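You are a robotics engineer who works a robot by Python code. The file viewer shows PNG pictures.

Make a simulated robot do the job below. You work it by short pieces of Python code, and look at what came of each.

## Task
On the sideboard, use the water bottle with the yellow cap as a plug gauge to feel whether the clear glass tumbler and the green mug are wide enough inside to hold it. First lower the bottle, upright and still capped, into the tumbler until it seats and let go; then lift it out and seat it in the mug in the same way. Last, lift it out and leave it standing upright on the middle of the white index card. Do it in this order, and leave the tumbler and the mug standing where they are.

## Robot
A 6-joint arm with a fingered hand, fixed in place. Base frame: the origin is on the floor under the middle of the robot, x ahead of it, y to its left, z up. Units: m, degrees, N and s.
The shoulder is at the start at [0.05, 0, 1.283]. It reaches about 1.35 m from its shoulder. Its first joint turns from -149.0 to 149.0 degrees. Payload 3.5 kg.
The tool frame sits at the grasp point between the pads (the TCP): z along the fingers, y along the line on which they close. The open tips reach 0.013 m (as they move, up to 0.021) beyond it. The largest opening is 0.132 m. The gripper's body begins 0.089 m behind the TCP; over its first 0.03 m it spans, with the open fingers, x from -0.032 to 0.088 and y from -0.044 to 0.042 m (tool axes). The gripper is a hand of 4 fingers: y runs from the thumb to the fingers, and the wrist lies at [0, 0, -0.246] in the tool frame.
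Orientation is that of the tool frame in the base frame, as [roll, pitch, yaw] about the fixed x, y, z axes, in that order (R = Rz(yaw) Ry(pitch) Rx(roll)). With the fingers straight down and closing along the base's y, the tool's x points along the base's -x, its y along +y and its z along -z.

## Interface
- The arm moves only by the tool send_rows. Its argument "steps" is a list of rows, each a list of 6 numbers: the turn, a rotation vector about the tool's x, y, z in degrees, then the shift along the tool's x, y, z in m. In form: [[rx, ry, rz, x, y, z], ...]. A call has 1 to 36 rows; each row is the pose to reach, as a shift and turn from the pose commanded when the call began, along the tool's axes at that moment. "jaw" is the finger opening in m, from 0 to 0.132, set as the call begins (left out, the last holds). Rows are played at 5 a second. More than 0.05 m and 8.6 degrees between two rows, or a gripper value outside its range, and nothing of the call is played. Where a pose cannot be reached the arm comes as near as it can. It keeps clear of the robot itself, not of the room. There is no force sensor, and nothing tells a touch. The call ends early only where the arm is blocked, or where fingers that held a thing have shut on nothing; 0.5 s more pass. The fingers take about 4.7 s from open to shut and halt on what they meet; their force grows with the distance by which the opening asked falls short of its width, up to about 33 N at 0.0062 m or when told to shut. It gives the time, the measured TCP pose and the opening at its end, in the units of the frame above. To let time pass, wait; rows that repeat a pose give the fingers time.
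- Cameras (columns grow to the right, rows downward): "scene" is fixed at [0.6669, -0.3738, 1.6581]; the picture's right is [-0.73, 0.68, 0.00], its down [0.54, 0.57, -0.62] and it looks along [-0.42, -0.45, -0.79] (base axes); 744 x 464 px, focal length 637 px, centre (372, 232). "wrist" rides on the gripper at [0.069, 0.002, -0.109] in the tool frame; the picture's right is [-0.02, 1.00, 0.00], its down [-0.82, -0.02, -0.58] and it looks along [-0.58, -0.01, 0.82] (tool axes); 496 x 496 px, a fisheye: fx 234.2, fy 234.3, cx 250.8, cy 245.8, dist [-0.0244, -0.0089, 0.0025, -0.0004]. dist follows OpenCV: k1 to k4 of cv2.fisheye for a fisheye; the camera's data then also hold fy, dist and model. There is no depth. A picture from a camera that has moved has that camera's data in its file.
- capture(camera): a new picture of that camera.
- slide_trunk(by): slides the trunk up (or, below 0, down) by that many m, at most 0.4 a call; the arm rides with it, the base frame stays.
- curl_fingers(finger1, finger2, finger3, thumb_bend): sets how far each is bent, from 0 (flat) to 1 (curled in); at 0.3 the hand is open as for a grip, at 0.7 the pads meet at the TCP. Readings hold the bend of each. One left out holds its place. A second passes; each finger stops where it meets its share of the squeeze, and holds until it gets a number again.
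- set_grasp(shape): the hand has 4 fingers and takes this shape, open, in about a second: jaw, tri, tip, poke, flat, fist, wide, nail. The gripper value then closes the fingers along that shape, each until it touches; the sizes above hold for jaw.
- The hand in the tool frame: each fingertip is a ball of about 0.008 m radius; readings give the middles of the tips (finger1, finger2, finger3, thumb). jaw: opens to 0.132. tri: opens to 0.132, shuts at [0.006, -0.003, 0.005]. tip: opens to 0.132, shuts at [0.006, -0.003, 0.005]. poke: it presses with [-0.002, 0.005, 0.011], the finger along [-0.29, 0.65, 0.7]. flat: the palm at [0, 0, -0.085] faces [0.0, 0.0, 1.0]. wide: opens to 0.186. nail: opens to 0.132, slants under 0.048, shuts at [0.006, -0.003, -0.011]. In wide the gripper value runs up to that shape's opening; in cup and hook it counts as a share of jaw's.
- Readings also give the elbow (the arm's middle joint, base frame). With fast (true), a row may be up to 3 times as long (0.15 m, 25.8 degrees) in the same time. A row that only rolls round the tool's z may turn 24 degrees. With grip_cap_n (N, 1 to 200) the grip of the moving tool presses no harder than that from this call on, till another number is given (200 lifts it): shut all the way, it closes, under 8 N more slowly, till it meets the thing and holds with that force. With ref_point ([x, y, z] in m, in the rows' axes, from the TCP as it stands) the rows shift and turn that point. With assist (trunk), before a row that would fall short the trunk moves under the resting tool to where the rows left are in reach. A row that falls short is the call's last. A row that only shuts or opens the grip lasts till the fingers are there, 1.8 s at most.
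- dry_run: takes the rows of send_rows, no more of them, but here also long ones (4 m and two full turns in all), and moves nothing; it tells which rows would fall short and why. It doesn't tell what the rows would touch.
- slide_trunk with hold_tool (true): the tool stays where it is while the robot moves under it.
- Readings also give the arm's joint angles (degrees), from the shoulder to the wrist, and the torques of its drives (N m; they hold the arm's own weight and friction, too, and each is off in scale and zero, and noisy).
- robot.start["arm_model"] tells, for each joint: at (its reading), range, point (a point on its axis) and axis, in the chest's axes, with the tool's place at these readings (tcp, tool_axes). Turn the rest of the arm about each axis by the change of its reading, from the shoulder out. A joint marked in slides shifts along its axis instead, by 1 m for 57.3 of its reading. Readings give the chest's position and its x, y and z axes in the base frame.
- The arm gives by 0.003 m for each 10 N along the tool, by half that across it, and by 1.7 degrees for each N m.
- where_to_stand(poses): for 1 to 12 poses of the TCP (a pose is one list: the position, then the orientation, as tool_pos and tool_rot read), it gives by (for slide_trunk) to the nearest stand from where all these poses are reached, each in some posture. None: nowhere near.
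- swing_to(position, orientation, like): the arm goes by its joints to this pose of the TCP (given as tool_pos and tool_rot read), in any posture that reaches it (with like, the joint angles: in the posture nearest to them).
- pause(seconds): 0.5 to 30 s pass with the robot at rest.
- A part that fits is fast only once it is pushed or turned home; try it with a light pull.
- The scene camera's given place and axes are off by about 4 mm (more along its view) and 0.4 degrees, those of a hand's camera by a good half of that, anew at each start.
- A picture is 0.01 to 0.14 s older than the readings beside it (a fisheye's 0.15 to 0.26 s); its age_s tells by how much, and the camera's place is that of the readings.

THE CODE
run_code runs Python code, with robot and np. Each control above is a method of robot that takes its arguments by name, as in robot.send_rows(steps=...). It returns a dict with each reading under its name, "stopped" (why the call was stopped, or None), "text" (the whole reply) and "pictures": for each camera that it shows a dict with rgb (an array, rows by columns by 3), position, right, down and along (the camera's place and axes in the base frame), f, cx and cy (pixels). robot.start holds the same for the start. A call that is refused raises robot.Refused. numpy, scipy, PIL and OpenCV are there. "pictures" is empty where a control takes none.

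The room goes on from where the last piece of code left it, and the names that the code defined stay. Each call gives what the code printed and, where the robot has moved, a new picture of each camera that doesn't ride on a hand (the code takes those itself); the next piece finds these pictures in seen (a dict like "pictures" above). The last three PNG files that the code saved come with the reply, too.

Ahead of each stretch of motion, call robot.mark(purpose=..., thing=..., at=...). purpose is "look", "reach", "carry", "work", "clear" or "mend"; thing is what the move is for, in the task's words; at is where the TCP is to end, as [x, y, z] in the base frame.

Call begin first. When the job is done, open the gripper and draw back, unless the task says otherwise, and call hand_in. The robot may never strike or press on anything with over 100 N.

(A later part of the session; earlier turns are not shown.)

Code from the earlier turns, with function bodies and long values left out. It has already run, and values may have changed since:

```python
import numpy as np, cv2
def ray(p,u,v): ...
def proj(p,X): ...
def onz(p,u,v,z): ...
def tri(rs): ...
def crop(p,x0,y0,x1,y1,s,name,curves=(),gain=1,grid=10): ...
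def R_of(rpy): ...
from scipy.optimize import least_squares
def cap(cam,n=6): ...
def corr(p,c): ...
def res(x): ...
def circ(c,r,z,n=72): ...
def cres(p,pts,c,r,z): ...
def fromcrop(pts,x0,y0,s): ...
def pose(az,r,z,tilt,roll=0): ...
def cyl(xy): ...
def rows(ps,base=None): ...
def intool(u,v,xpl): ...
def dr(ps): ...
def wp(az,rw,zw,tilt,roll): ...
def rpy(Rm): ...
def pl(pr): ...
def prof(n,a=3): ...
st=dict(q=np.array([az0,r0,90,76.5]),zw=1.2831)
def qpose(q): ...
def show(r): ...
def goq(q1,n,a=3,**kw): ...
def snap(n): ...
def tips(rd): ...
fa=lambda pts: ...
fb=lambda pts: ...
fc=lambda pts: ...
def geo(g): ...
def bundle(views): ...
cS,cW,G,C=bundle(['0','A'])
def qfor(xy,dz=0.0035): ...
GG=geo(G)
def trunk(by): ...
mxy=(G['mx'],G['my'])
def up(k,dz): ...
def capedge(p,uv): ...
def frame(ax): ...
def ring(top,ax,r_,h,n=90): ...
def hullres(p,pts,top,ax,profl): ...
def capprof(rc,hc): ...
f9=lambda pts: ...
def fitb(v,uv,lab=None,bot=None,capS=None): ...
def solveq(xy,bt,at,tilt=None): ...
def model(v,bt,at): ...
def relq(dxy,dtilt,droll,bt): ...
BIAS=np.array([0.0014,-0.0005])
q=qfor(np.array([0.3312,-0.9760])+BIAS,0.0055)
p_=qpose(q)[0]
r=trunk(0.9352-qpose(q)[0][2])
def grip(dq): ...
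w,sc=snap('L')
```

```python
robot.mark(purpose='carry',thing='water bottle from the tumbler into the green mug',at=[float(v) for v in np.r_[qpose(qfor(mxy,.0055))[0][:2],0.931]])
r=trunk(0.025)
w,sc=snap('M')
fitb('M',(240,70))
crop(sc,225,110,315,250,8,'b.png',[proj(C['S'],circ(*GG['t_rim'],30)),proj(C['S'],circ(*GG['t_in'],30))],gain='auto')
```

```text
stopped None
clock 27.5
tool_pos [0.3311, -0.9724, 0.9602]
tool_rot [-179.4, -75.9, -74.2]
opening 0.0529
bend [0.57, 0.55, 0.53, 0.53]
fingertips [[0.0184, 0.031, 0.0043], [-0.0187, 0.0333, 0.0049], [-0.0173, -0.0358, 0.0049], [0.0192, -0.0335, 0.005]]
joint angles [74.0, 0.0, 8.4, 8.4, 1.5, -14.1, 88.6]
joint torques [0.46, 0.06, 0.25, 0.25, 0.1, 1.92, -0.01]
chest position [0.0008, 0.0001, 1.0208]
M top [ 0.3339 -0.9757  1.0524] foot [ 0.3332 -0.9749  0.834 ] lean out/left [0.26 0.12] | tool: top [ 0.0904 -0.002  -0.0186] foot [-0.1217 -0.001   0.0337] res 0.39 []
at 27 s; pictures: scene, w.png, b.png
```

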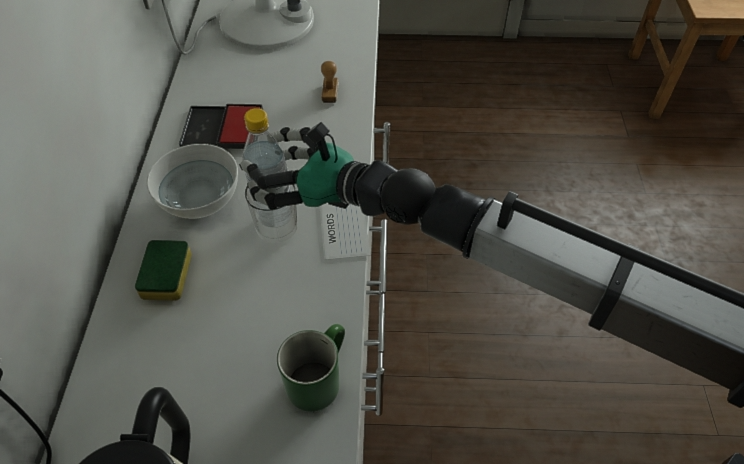

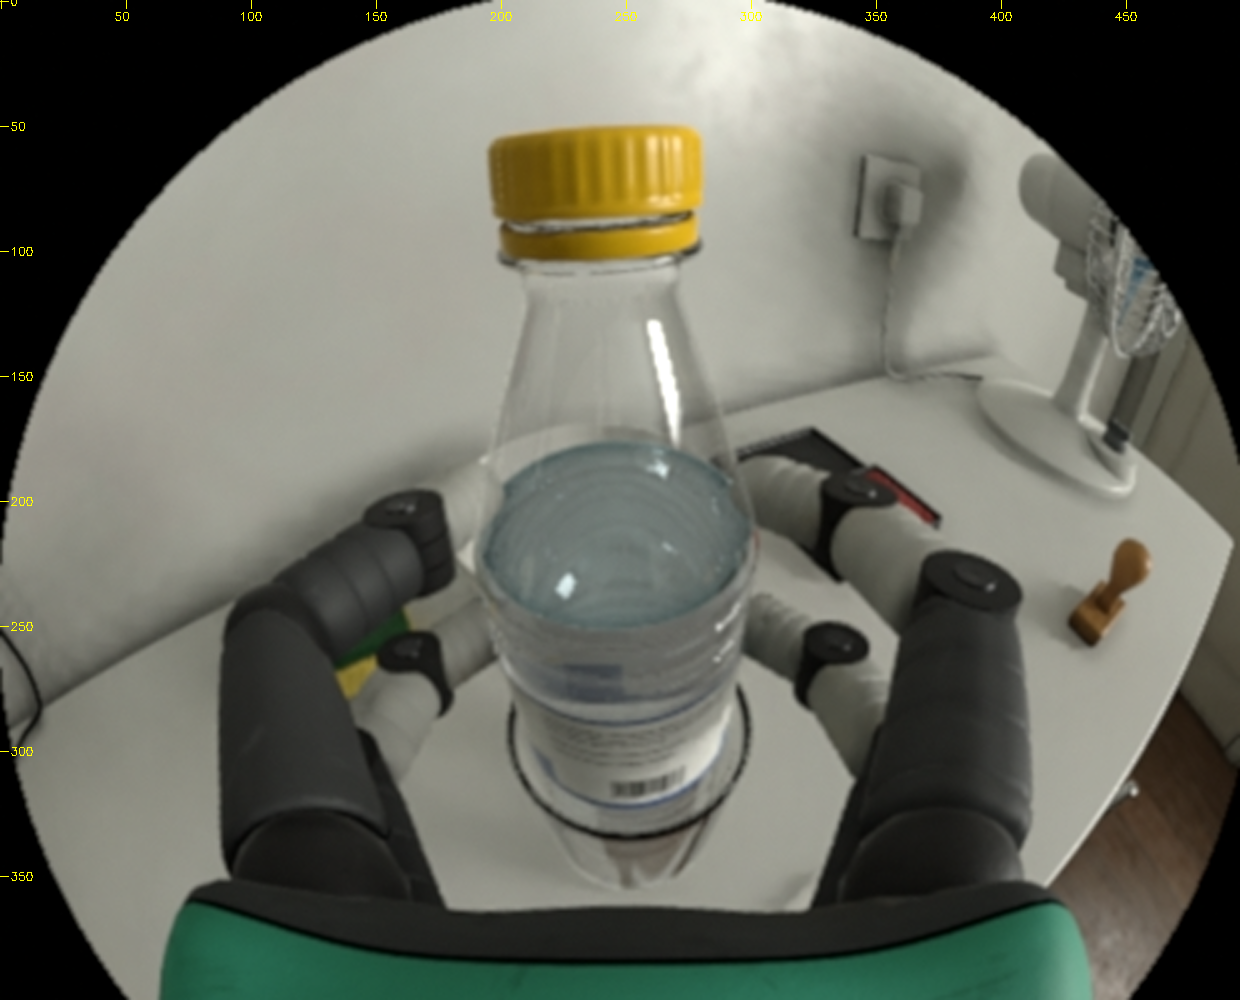

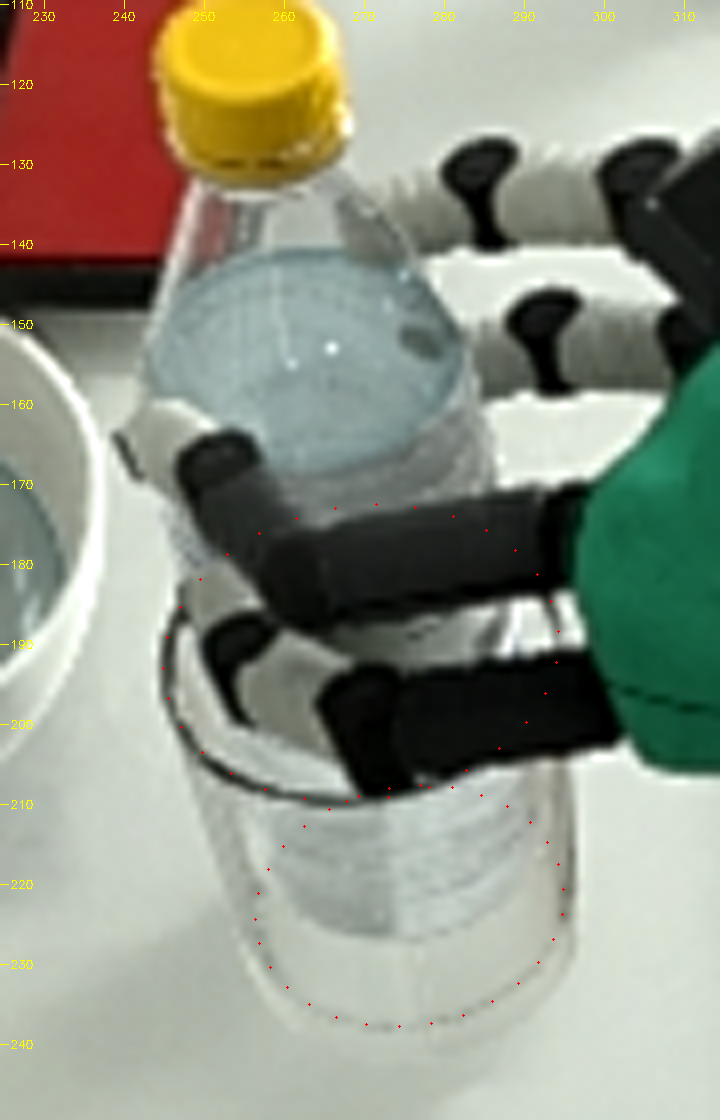

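```python
r=trunk(0.077)
bt=np.array([-0.1217,-0.001,0.0355])
p_,R_=qpose(st['q']);cur=(p_+R_@bt);print(cur)
q=relq(np.array(mxy)+[0.0008,-0.0008]-cur[:2],0,0,bt)
robot.mark(purpose='carry',thing='water bottle into the green mug',at=[float(v) for v in qpose(q)[0]])
r=goq(q,13,4)
w,sc=snap('N')
bN,at=fitb('N',(240,70))
crop(w,190,270,310,360,9,'a.png',[proj(C['N'],circ(*GG['m_rim'],40))],gain='auto')
crop(sc,260,300,350,420,9,'b.png',[proj(C['S'],model('N',bt,at)[1])],gain='auto')
```

```text
stopped None
clock 28.9
tool_pos [0.3301, -0.9732, 1.0379]
tool_rot [-179.4, -76.0, -74.2]
opening 0.0529
bend [0.57, 0.55, 0.53, 0.53]
fingertips [[0.0184, 0.031, 0.0043], [-0.0187, 0.0333, 0.0049], [-0.0173, -0.0358, 0.0049], [0.0192, -0.0335, 0.005]]
joint angles [74.0, 0.0, 8.4, 8.4, 1.4, -14.0, 88.7]
joint torques [0.12, 0.06, -0.19, 0.05, 0.04, 1.92, 0.01]
chest position [-0.0015, 0.0008, 1.0964]
[ 0.33402399 -0.97782328  0.91052678]
q [-59.2487   0.5839  14.       0.    ] dfoot [0.1402 0.2668 0.    ]
aim [ 0.4708 -0.7072  1.0372] [180.   -76.   -59.25]
stopped None
clock 31.9
tool_pos [0.4695, -0.7045, 1.0385]
tool_rot [179.8, -76.0, -59.1]
opening 0.0529
bend [0.57, 0.55, 0.53, 0.53]
fingertips [[0.0184, 0.031, 0.0043], [-0.0187, 0.0333, 0.0049], [-0.0173, -0.0358, 0.0049], [0.0192, -0.0335, 0.005]]
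joint angles [59.2, 0.0, 2.9, 2.9, -0.1, -14.0, 90.0]
joint torques [0.09, 0.07, 0.7, 0.56, 0.12, 1.82, -0.01]
chest position [-0.0014, 0.0009, 1.0964]
N top [ 0.4732 -0.7088  1.1292] foot [ 0.4732 -0.7104  0.9107] lean out/left [-0.34  0.21] | tool: top [ 0.0893 -0.0009 -0.0165] foot [-0.1223 -0.0003  0.0376] res 0.38 []
at 32 s; pictures: scene, w.png, a.png, b.png
```

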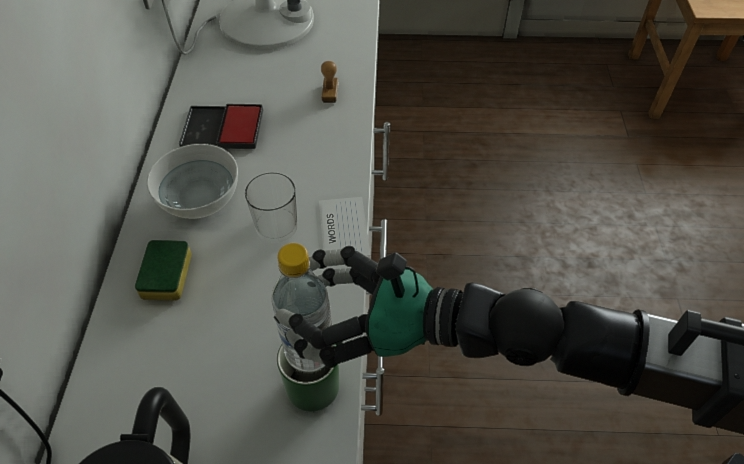

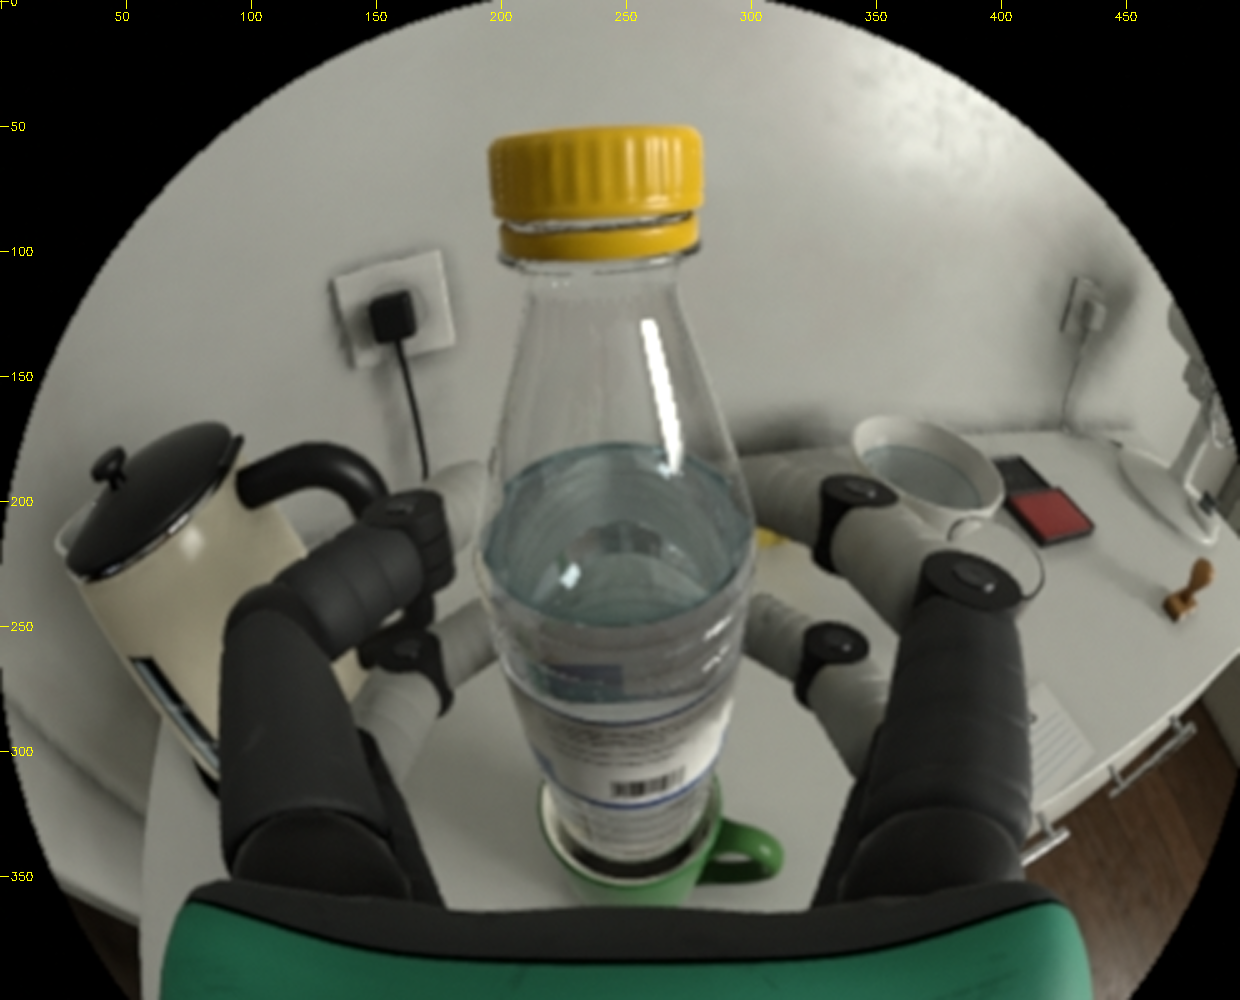

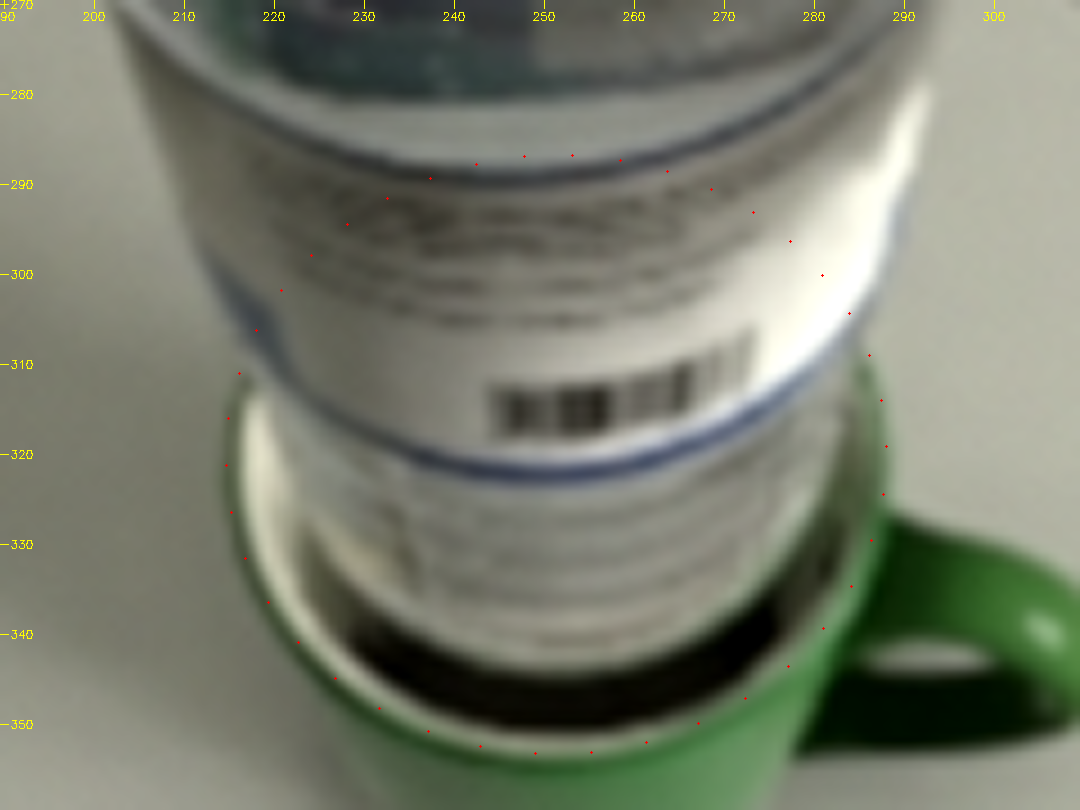

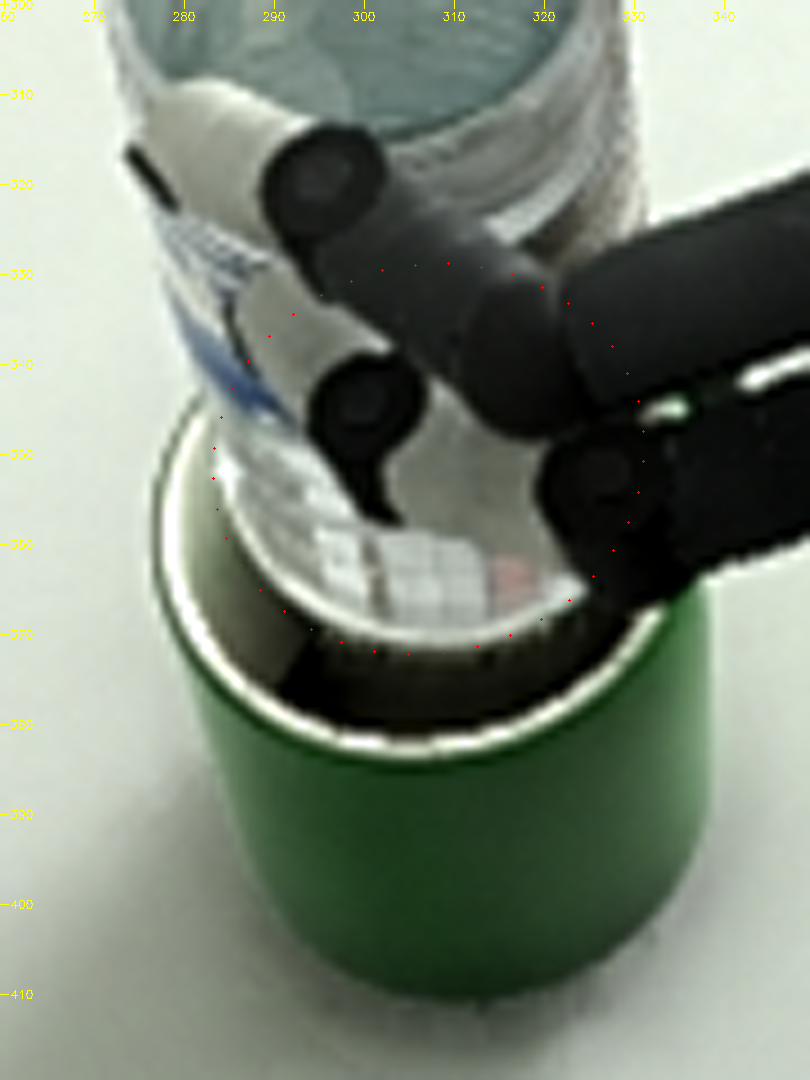

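```python
g9=lambda pts:fromcrop(pts,190,270,9)
labN=g9([(285,385),(340,428),(430,462),(540,476),(650,462),(750,420),(820,370)])
botNw=g9([(330,565),(385,622),(460,660),(550,674),(640,660),(720,622),(790,550)])
rimN=g9([(222,460),(238,560),(290,645),(380,717),(470,750),(560,756),(680,735),(780,678),(850,595),(890,470)])
botN=fromcrop([(232,530),(262,582),(320,626),(400,645),(470,644),(540,622),(585,592)],260,300,9)
bN,at=fitb('N',(240,70),labN,botN)
f=least_squares(lambda x:cres(C['N'],rimN,x[:2]/1000,x[2]/1000,G['mz']),[473,-710,40]);print('rim',f.x,f.fun.round(1))
f=least_squares(lambda x:np.r_[cres(C['N'],botNw,x[:2]/1000,x[2]/1000,x[3]/1000),cres(C['S'],botN,x[:2]/1000,x[2]/1000,x[3]/1000)],[473,-710,30,915]);print('foot',f.x,f.fun.round(1))
for c,e in(('N',botNw),('S',botN)):
    f=least_squares(lambda x:cres(C[c],e,x[:2]/1000,x[2]/1000,0.916),[473,-710,30]);print(c,f.x,f.fun.round(1))
```

```text
N top [ 0.4725 -0.7078  1.1293] foot [ 0.4707 -0.7075  0.9109] lean out/left [0.32 0.39] | tool: top [ 0.0892 -0.0009 -0.0177] foot [-0.1231  0.0004  0.0339] res 0.41 [-1.2  0.6  0.8  1.1  0.9  0.1 -0.5  1.4  1.2  0.5 -0.8 -0.8 -0.6 -0.6]
rim [ 473.58060639 -710.06678691   40.30935922] [-0.3  0.2  0.2  0.2  0.1 -0.3 -0.1  0.  -0.   0.1]
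foot [ 470.9963366  -706.8558066    32.14765821  918.7376506 ] [-0.7  0.2  0.6  0.7  0.4  0.1 -0.8 -0.1  0.4  0.4 -0.3 -0.3 -0.2 -0.5]
N [ 469.91884436 -704.79542928   29.72180676] [-0.1  0.1  0.1 -0.  -0.1 -0.   0.1]
S [ 470.91264919 -708.10321454   31.78495294] [-0.2  0.2  0.3 -0.3 -0.1  0.1  0. ]
at 32 s; pictures: none, as the robot has not moved
```

```python
q=st['q']+[0.02,0.0027,0,0]
robot.mark(purpose='carry',thing='water bottle into the green mug',at=[float(v) for v in qpose(q)[0]])
r=goq(q,2,1)
w,sc=snap('O')
fitb('O',(240,70),labN)
crop(w,190,270,310,360,9,'a.png',[proj(C['O'],circ(*GG['m_rim'],40)),rimN],gain='auto')
crop(sc,260,300,350,420,9,'b.png',[proj(C['S'],circ(mxy,0.0318,0.9165,40))],gain='auto')
```

```text
aim [ 0.4724 -0.7094  1.0372] [180.   -76.   -59.23]
stopped None
clock 32.6
tool_pos [0.472, -0.7072, 1.0371]
tool_rot [180.0, -76.0, -59.2]
opening 0.0529
bend [0.57, 0.55, 0.53, 0.53]
fingertips [[0.0184, 0.031, 0.0043], [-0.0187, 0.0333, 0.0049], [-0.0173, -0.0358, 0.0049], [0.0192, -0.0335, 0.005]]
joint angles [59.2, 0.0, 3.0, 3.0, -0.1, -14.0, 90.2]
joint torques [-0.39, 0.07, 0.07, 0.23, -0.05, 1.81, 0.04]
chest position [-0.0014, 0.0008, 1.0964]
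O top [ 0.4735 -0.7103  1.1297] foot [ 0.4717 -0.7091  0.9113] lean out/left [0.52 0.25] | tool: top [ 0.0907  0.0003 -0.0191] foot [-0.1218  0.0013  0.0319] res 0.44 [-1.7  0.1  0.4  0.7  0.6 -0.2 -0.8]
at 33 s; pictures: scene, w.png, a.png, b.png
```

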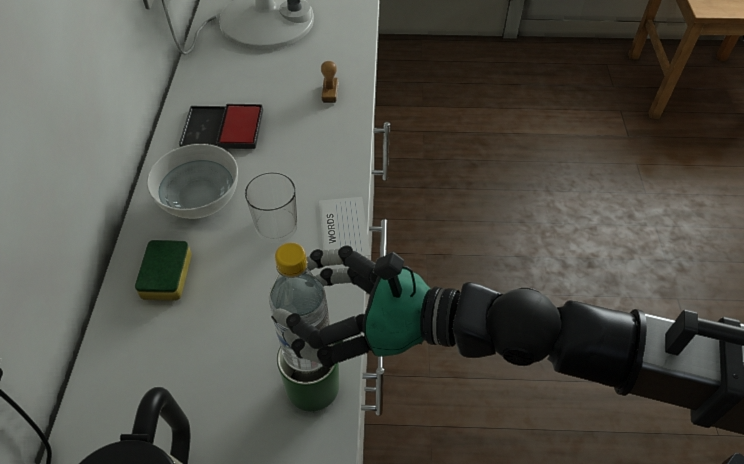

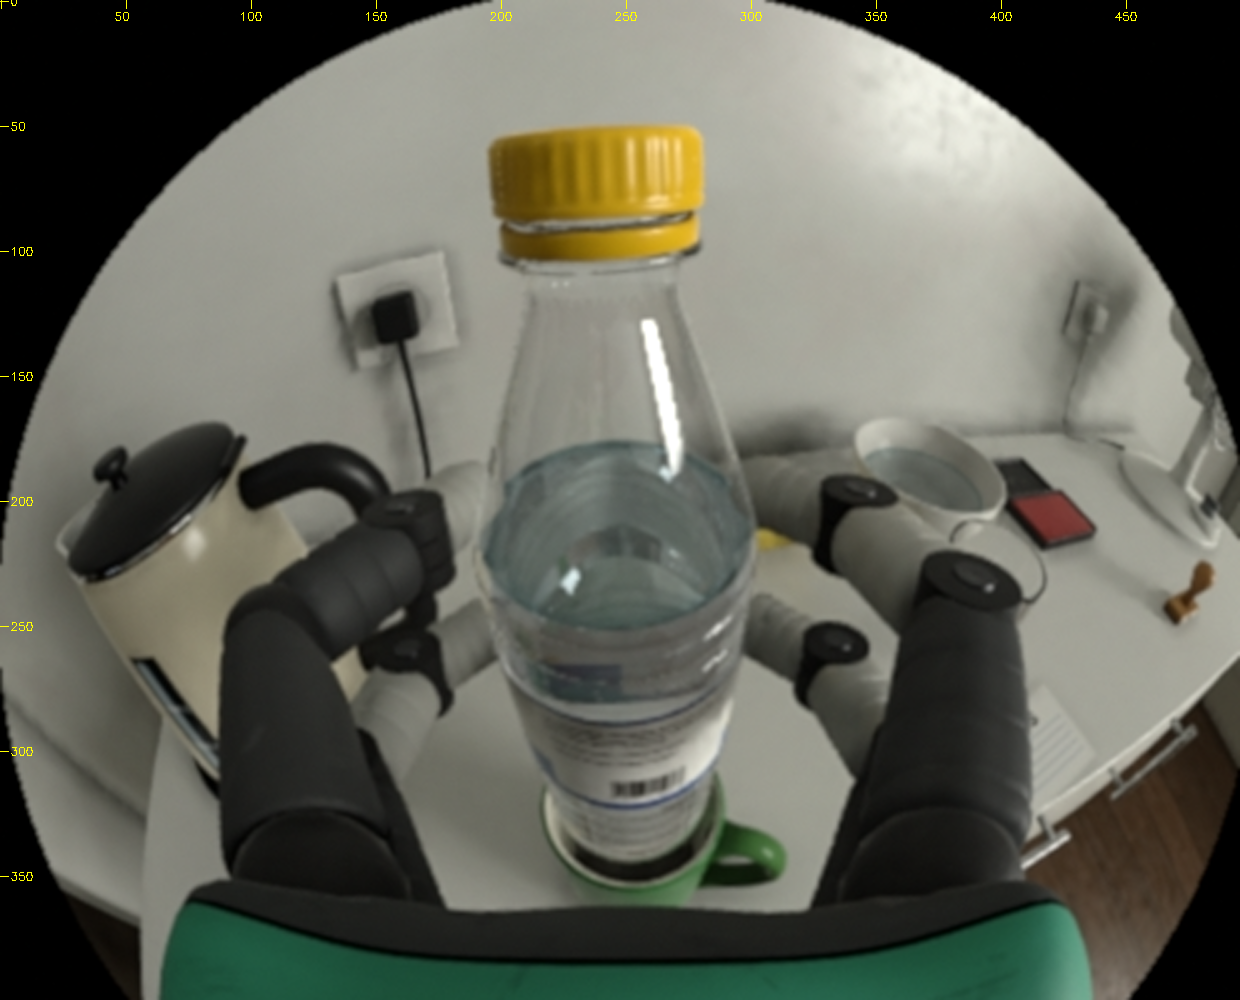

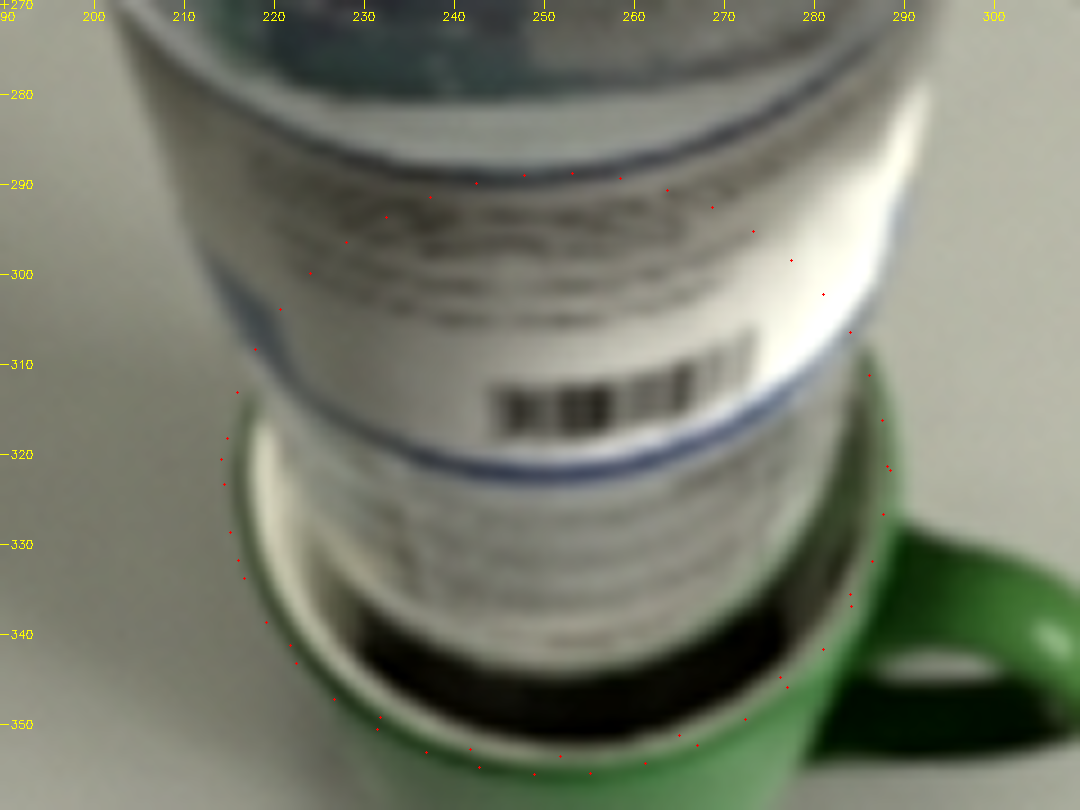

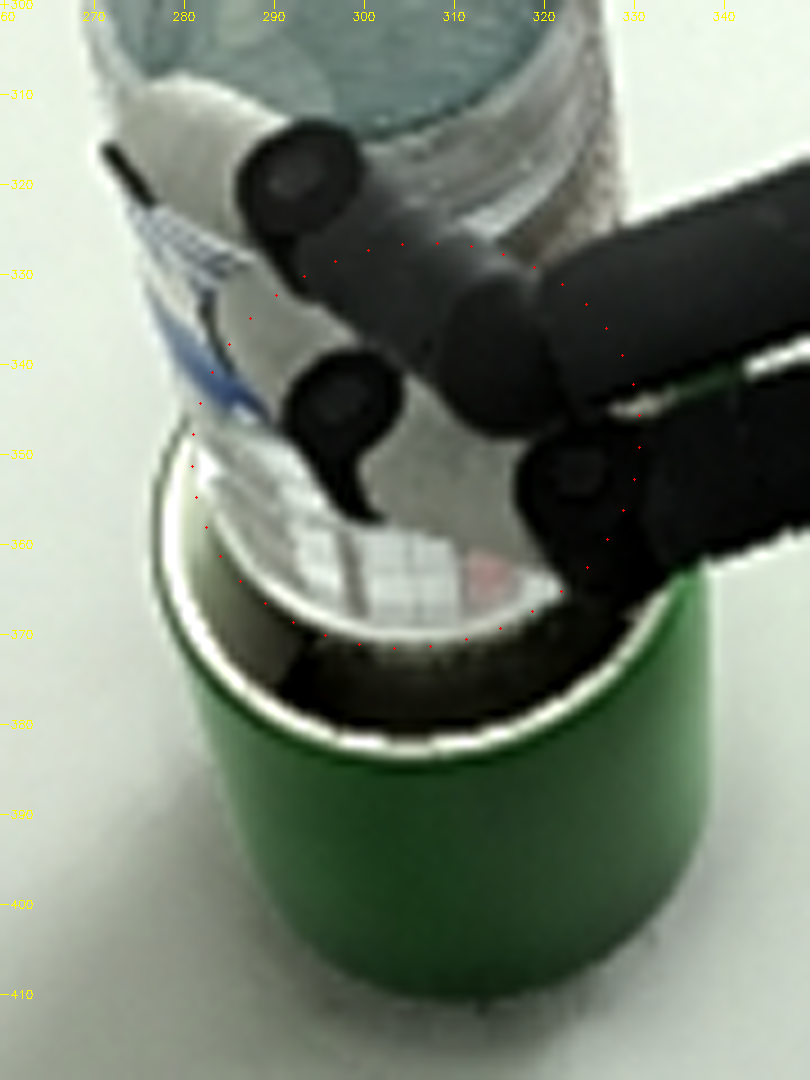

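```python
p_=qpose(st['q'])[0]
robot.mark(purpose='carry',thing='water bottle into the green mug',at=[float(p_[0]),float(p_[1]),float(p_[2]-0.106)])
r=trunk(-0.026)
if r['joint torques'][5]>1.4 and not r['stopped']:
    r=trunk(-0.078)
w,sc=snap('P')
fitb('P',(240,70),labN)
crop(sc,260,270,350,420,7,'b.png',[proj(C['S'],circ(*GG['m_rim'],30)),proj(C['S'],circ(*GG['m_bot'],30))],gain='auto')
```

```text
stopped None
clock 33.6
tool_pos [0.4719, -0.7073, 1.0118]
tool_rot [180.0, -75.9, -59.2]
opening 0.0529
bend [0.57, 0.55, 0.53, 0.53]
fingertips [[0.0184, 0.031, 0.0043], [-0.0187, 0.0333, 0.0049], [-0.0173, -0.0358, 0.0049], [0.0192, -0.0335, 0.005]]
joint angles [59.2, 0.0, 3.0, 3.0, -0.1, -14.1, 90.1]
joint torques [-0.22, 0.06, -0.07, 0.0, 0.05, 1.75, 0.01]
chest position [-0.0003, 0.0003, 1.0714]
stopped None
clock 35.0
tool_pos [0.4714, -0.7077, 0.9341]
tool_rot [180.0, -75.9, -59.2]
opening 0.0529
bend [0.57, 0.55, 0.53, 0.53]
fingertips [[0.0184, 0.031, 0.0043], [-0.0187, 0.0333, 0.0049], [-0.0173, -0.0358, 0.0049], [0.0192, -0.0335, 0.005]]
joint angles [59.3, 0.0, 3.0, 3.0, 0.2, -14.1, 89.8]
joint torques [0.01, 0.06, 0.4, 0.34, 0.02, 1.76, 0.02]
chest position [0.001, 0.0003, 0.9931]
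P top [ 0.4725 -0.711   1.0253] foot [ 0.4703 -0.7099  0.8068] lean out/left [0.56 0.36] | tool: top [ 0.0893  0.0007 -0.0189] foot [-0.1231  0.0021  0.0323] res 0.45 [-1.7  0.1  0.4  0.7  0.6 -0.2 -0.8]
at 35 s; pictures: scene, w.png, b.png
```

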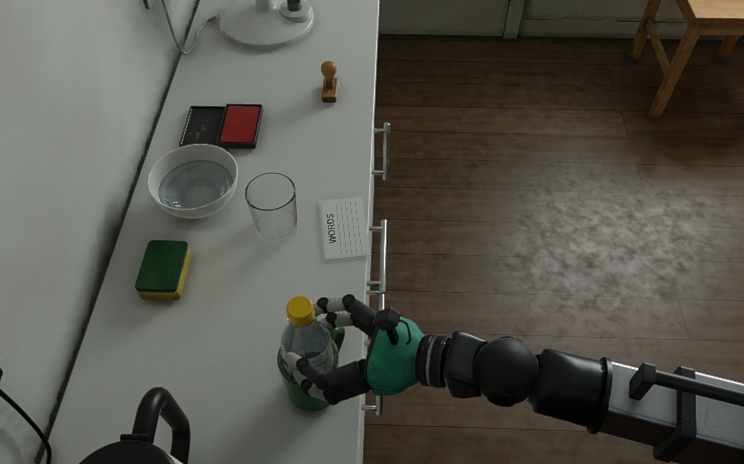

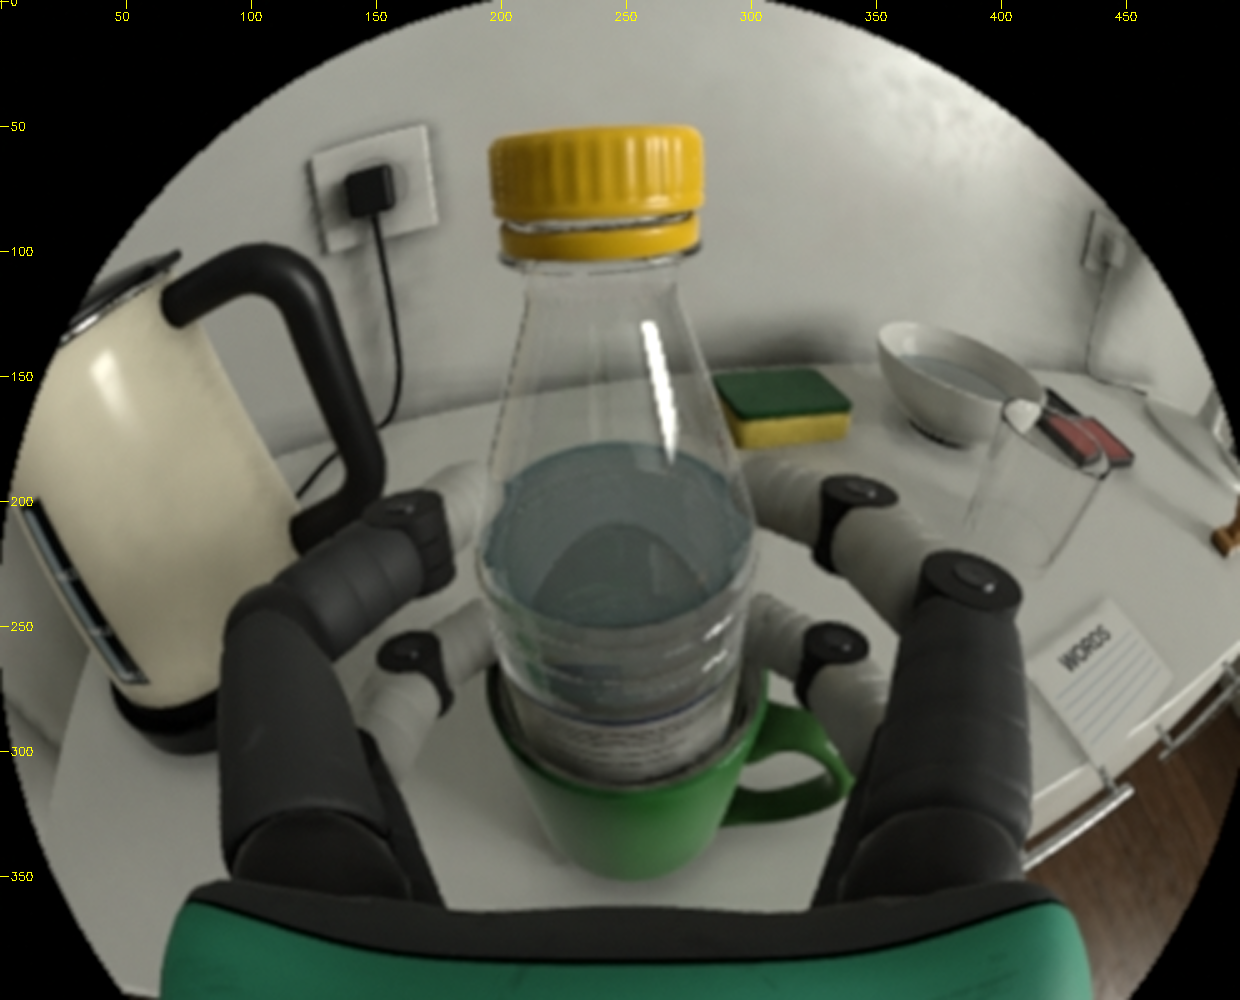

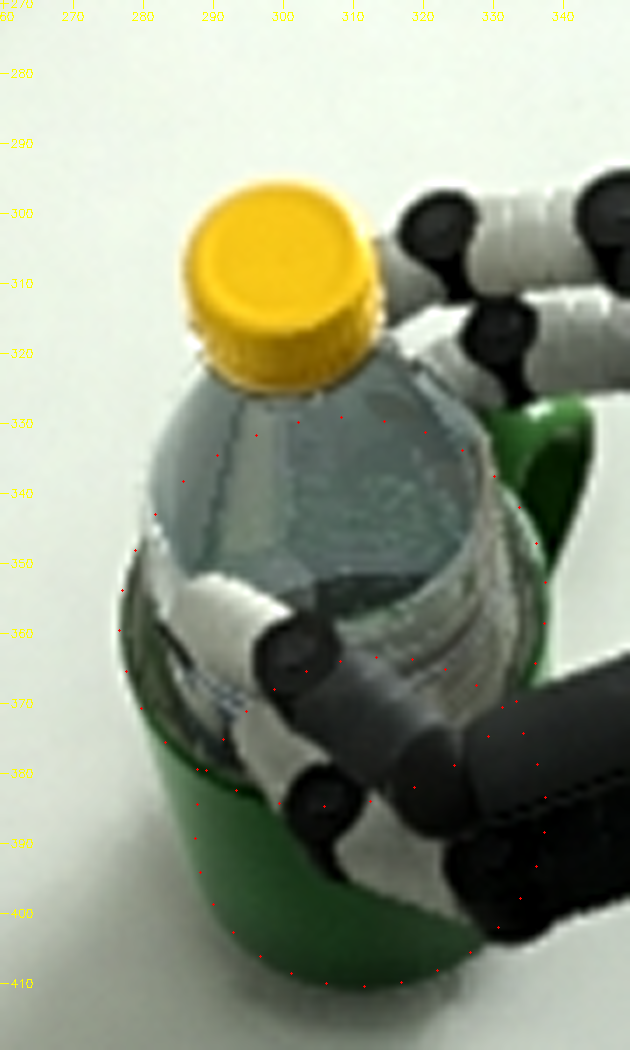

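```python
for i in range(3):
    r=trunk(-0.0035 if i==0 else -0.003)
    if r['joint torques'][5]<1.2 or r['stopped']:break
w,sc=snap('Q')
fitb('Q',(240,70))
```

```text
stopped None
clock 35.7
tool_pos [0.4717, -0.7072, 0.931]
tool_rot [-179.5, -76.0, -59.6]
opening 0.0529
bend [0.56, 0.55, 0.53, 0.53]
fingertips [[0.0184, 0.031, 0.0043], [-0.0187, 0.0333, 0.0049], [-0.0173, -0.0358, 0.0049], [0.0192, -0.0335, 0.005]]
joint angles [59.2, 0.0, 3.0, 3.0, 0.2, -14.0, 89.9]
joint torques [0.27, 0.05, 0.04, 0.04, 0.06, 0.73, -0.07]
chest position [-0.0008, 0.0005, 0.9909]
Q top [ 0.4745 -0.7132  1.0224] foot [ 0.4749 -0.7165  0.8039] lean out/left [-0.79  0.35] | tool: top [ 0.0903  0.0005 -0.0157] foot [-0.121   0.0023  0.0401] res 0.72 []
at 36 s; pictures: scene, w.png
```

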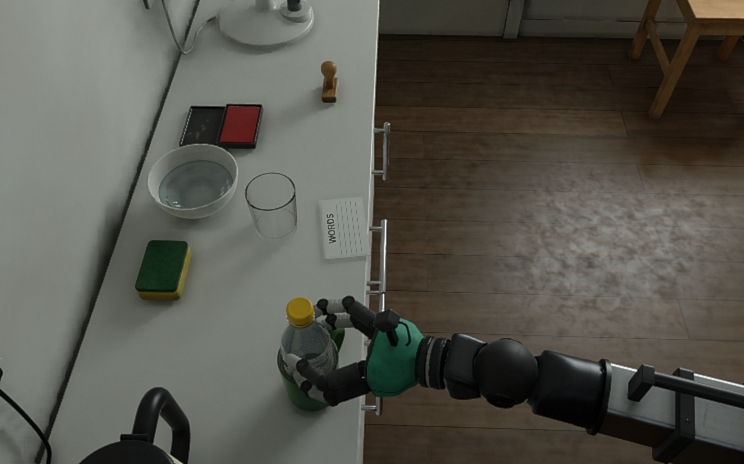

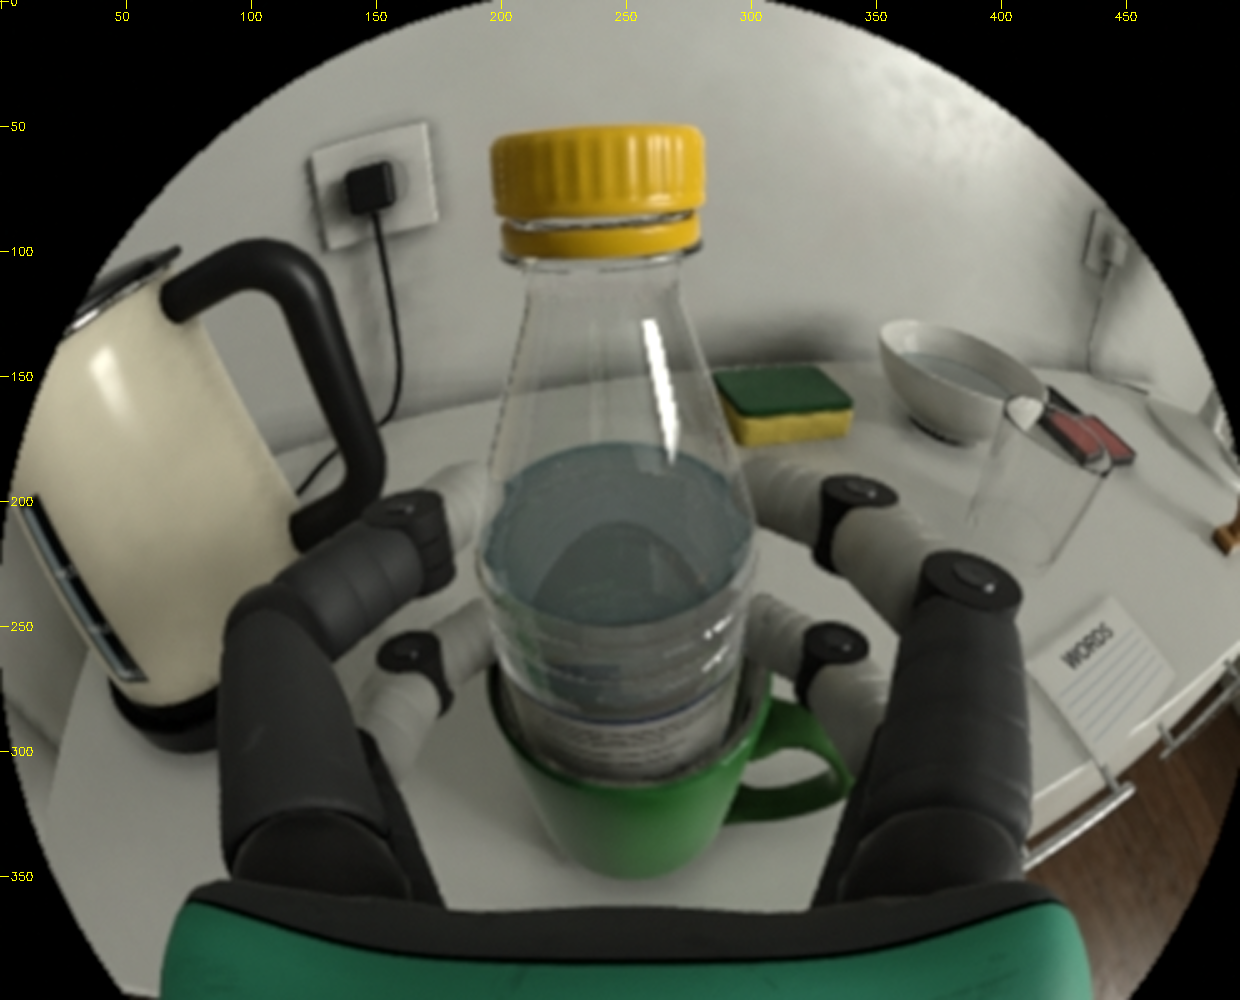

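```python
robot.mark(purpose='clear',thing='water bottle seated in the green mug',at=[float(v) for v in qpose(st['q'])[0]])
r=robot.send_rows(steps=[[0]*6],jaw=0.095)
r=robot.pause(seconds=1.5);show(r)
w,sc=snap('R')
fitb('R',(240,70))
crop(sc,260,270,350,420,7,'b.png',[proj(C['S'],circ(*GG['m_rim'],30)),proj(C['S'],circ(*GG['m_bot'],30))],gain='auto')
# card
cc=np.array([onz(C['S'],u,v,G['ZT']+.0005) for u,v in[(318.7,200),(361.7,196.5),(370,254.5),(325,258.5)]]);print(cc.round(4),cc.mean(0))
ca=np.array([onz(C['A'],u,v,G['ZT']+.0005) for u,v in fb([(787,601),(925,787),(535,768)])]);print(ca.round(4),ca[1:].mean(0))
```

```text
stopped None
clock 38.8
tool_pos [0.4712, -0.7078, 0.9302]
tool_rot [180.0, -75.9, -59.3]
opening 0.0941
bend [0.41, 0.41, 0.41, 0.42]
fingertips [[0.0187, 0.0561, 0.0048], [-0.0174, 0.0554, 0.0047], [-0.018, -0.0556, 0.0055], [0.0176, -0.0557, 0.0045]]
joint angles [59.2, 0.0, 3.0, 3.0, 0.0, -14.2, 90.0]
joint torques [0.11, 0.06, 0.11, 0.1, 0.01, 0.95, 0.02]
chest position [-0.0008, 0.0005, 0.9909]
R top [ 0.4732 -0.7123  1.0232] foot [ 0.4752 -0.7135  0.8047] lean out/left [-0.54 -0.29] | tool: top [ 0.0914  0.0006 -0.0179] foot [-0.12   -0.0005  0.0373] res 1.54 []
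[[ 0.2405 -0.9714  0.7972]
 [ 0.1797 -0.9256  0.7972]
 [ 0.2549 -0.8237  0.7972]
 [ 0.3143 -0.8683  0.7972]] [ 0.24736536 -0.89724878  0.79719754]
[[ 0.2423 -0.9703  0.7972]
 [ 0.1664 -0.9175  0.7972]
 [ 0.3172 -0.8689  0.7972]] [ 0.24178346 -0.89320249  0.79719754]
at 39 s; pictures: scene, w.png, b.png
```

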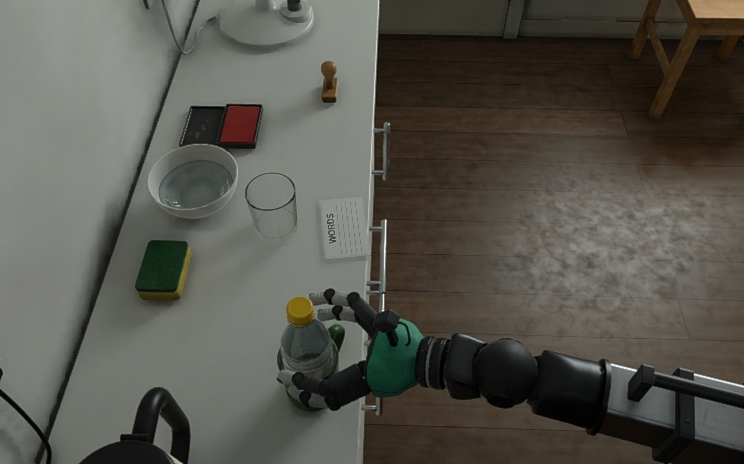

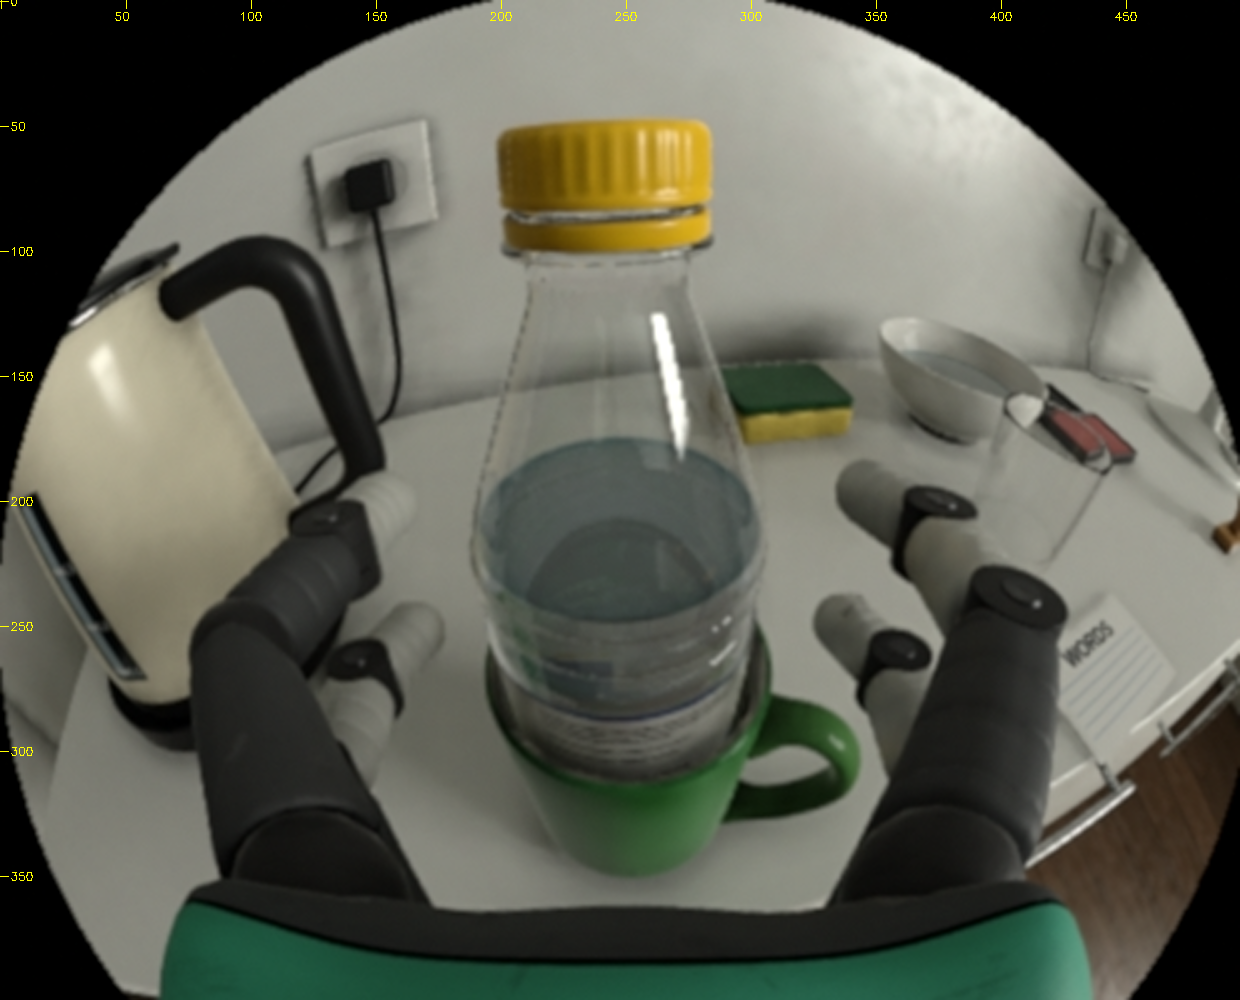

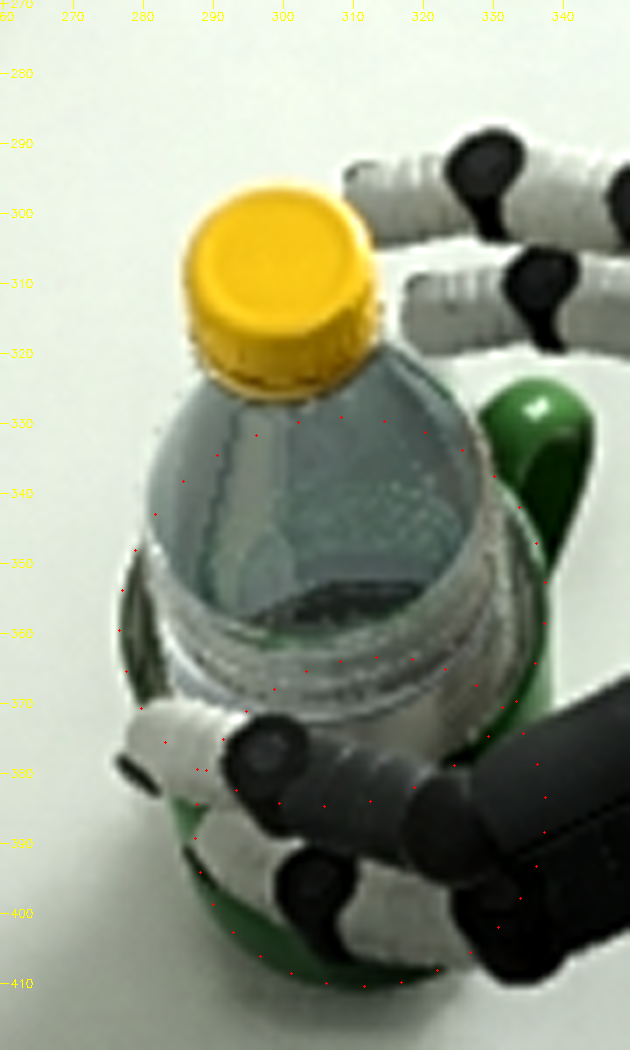

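```python
cxy=np.array([0.248,-0.897])
robot.mark(purpose='reach',thing='water bottle in the mug',at=[float(v) for v in qpose(st['q'])[0]])
grip(np.zeros(4))
robot.mark(purpose='carry',thing='water bottle from the mug to the white index card',at=[float(v) for v in np.r_[qpose(qfor(cxy,.0045))[0][:2],0.924]])
r=trunk(0.025)
w,sc=snap('T')
fitb('T',(240,70))
crop(sc,260,270,350,420,7,'b.png',[proj(C['S'],circ(*GG['m_rim'],30)),proj(C['S'],circ(*GG['m_bot'],30))],gain='auto')
```

```text
stopped None
clock 42.0
tool_pos [0.4712, -0.708, 0.9302]
tool_rot [-179.8, -75.8, -59.5]
opening 0.0531
bend [0.56, 0.55, 0.53, 0.53]
fingertips [[0.0179, 0.0312, 0.0041], [-0.0179, 0.0326, 0.0048], [-0.0182, -0.0368, 0.0046], [0.0181, -0.0341, 0.0049]]
joint angles [59.2, 0.0, 3.0, 3.0, 0.0, -14.2, 90.0]
joint torques [-0.45, 0.07, -0.61, -0.31, 0.0, 0.87, -0.01]
chest position [-0.0008, 0.0005, 0.9909]
stopped None
clock 42.9
tool_pos [0.4712, -0.7065, 0.9551]
tool_rot [-180.0, -75.9, -59.1]
opening 0.0531
bend [0.56, 0.55, 0.53, 0.53]
fingertips [[0.0179, 0.0312, 0.0041], [-0.0179, 0.0326, 0.0048], [-0.0182, -0.0368, 0.0046], [0.0177, -0.0353, 0.0047]]
joint angles [59.2, 0.0, 3.0, 3.0, 0.0, -14.1, 90.0]
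joint torques [-0.5, 0.06, -0.08, 0.15, -0.03, 1.9, 0.04]
chest position [0.0002, 0.0006, 1.014]
T top [ 0.4734 -0.71    1.0476] foot [ 0.4748 -0.7117  0.8292] lean out/left [-0.58 -0.08] | tool: top [ 0.0908 -0.0001 -0.0185] foot [-0.1206 -0.0004  0.0368] res 0.39 []
at 43 s; pictures: scene, w.png, b.png
```

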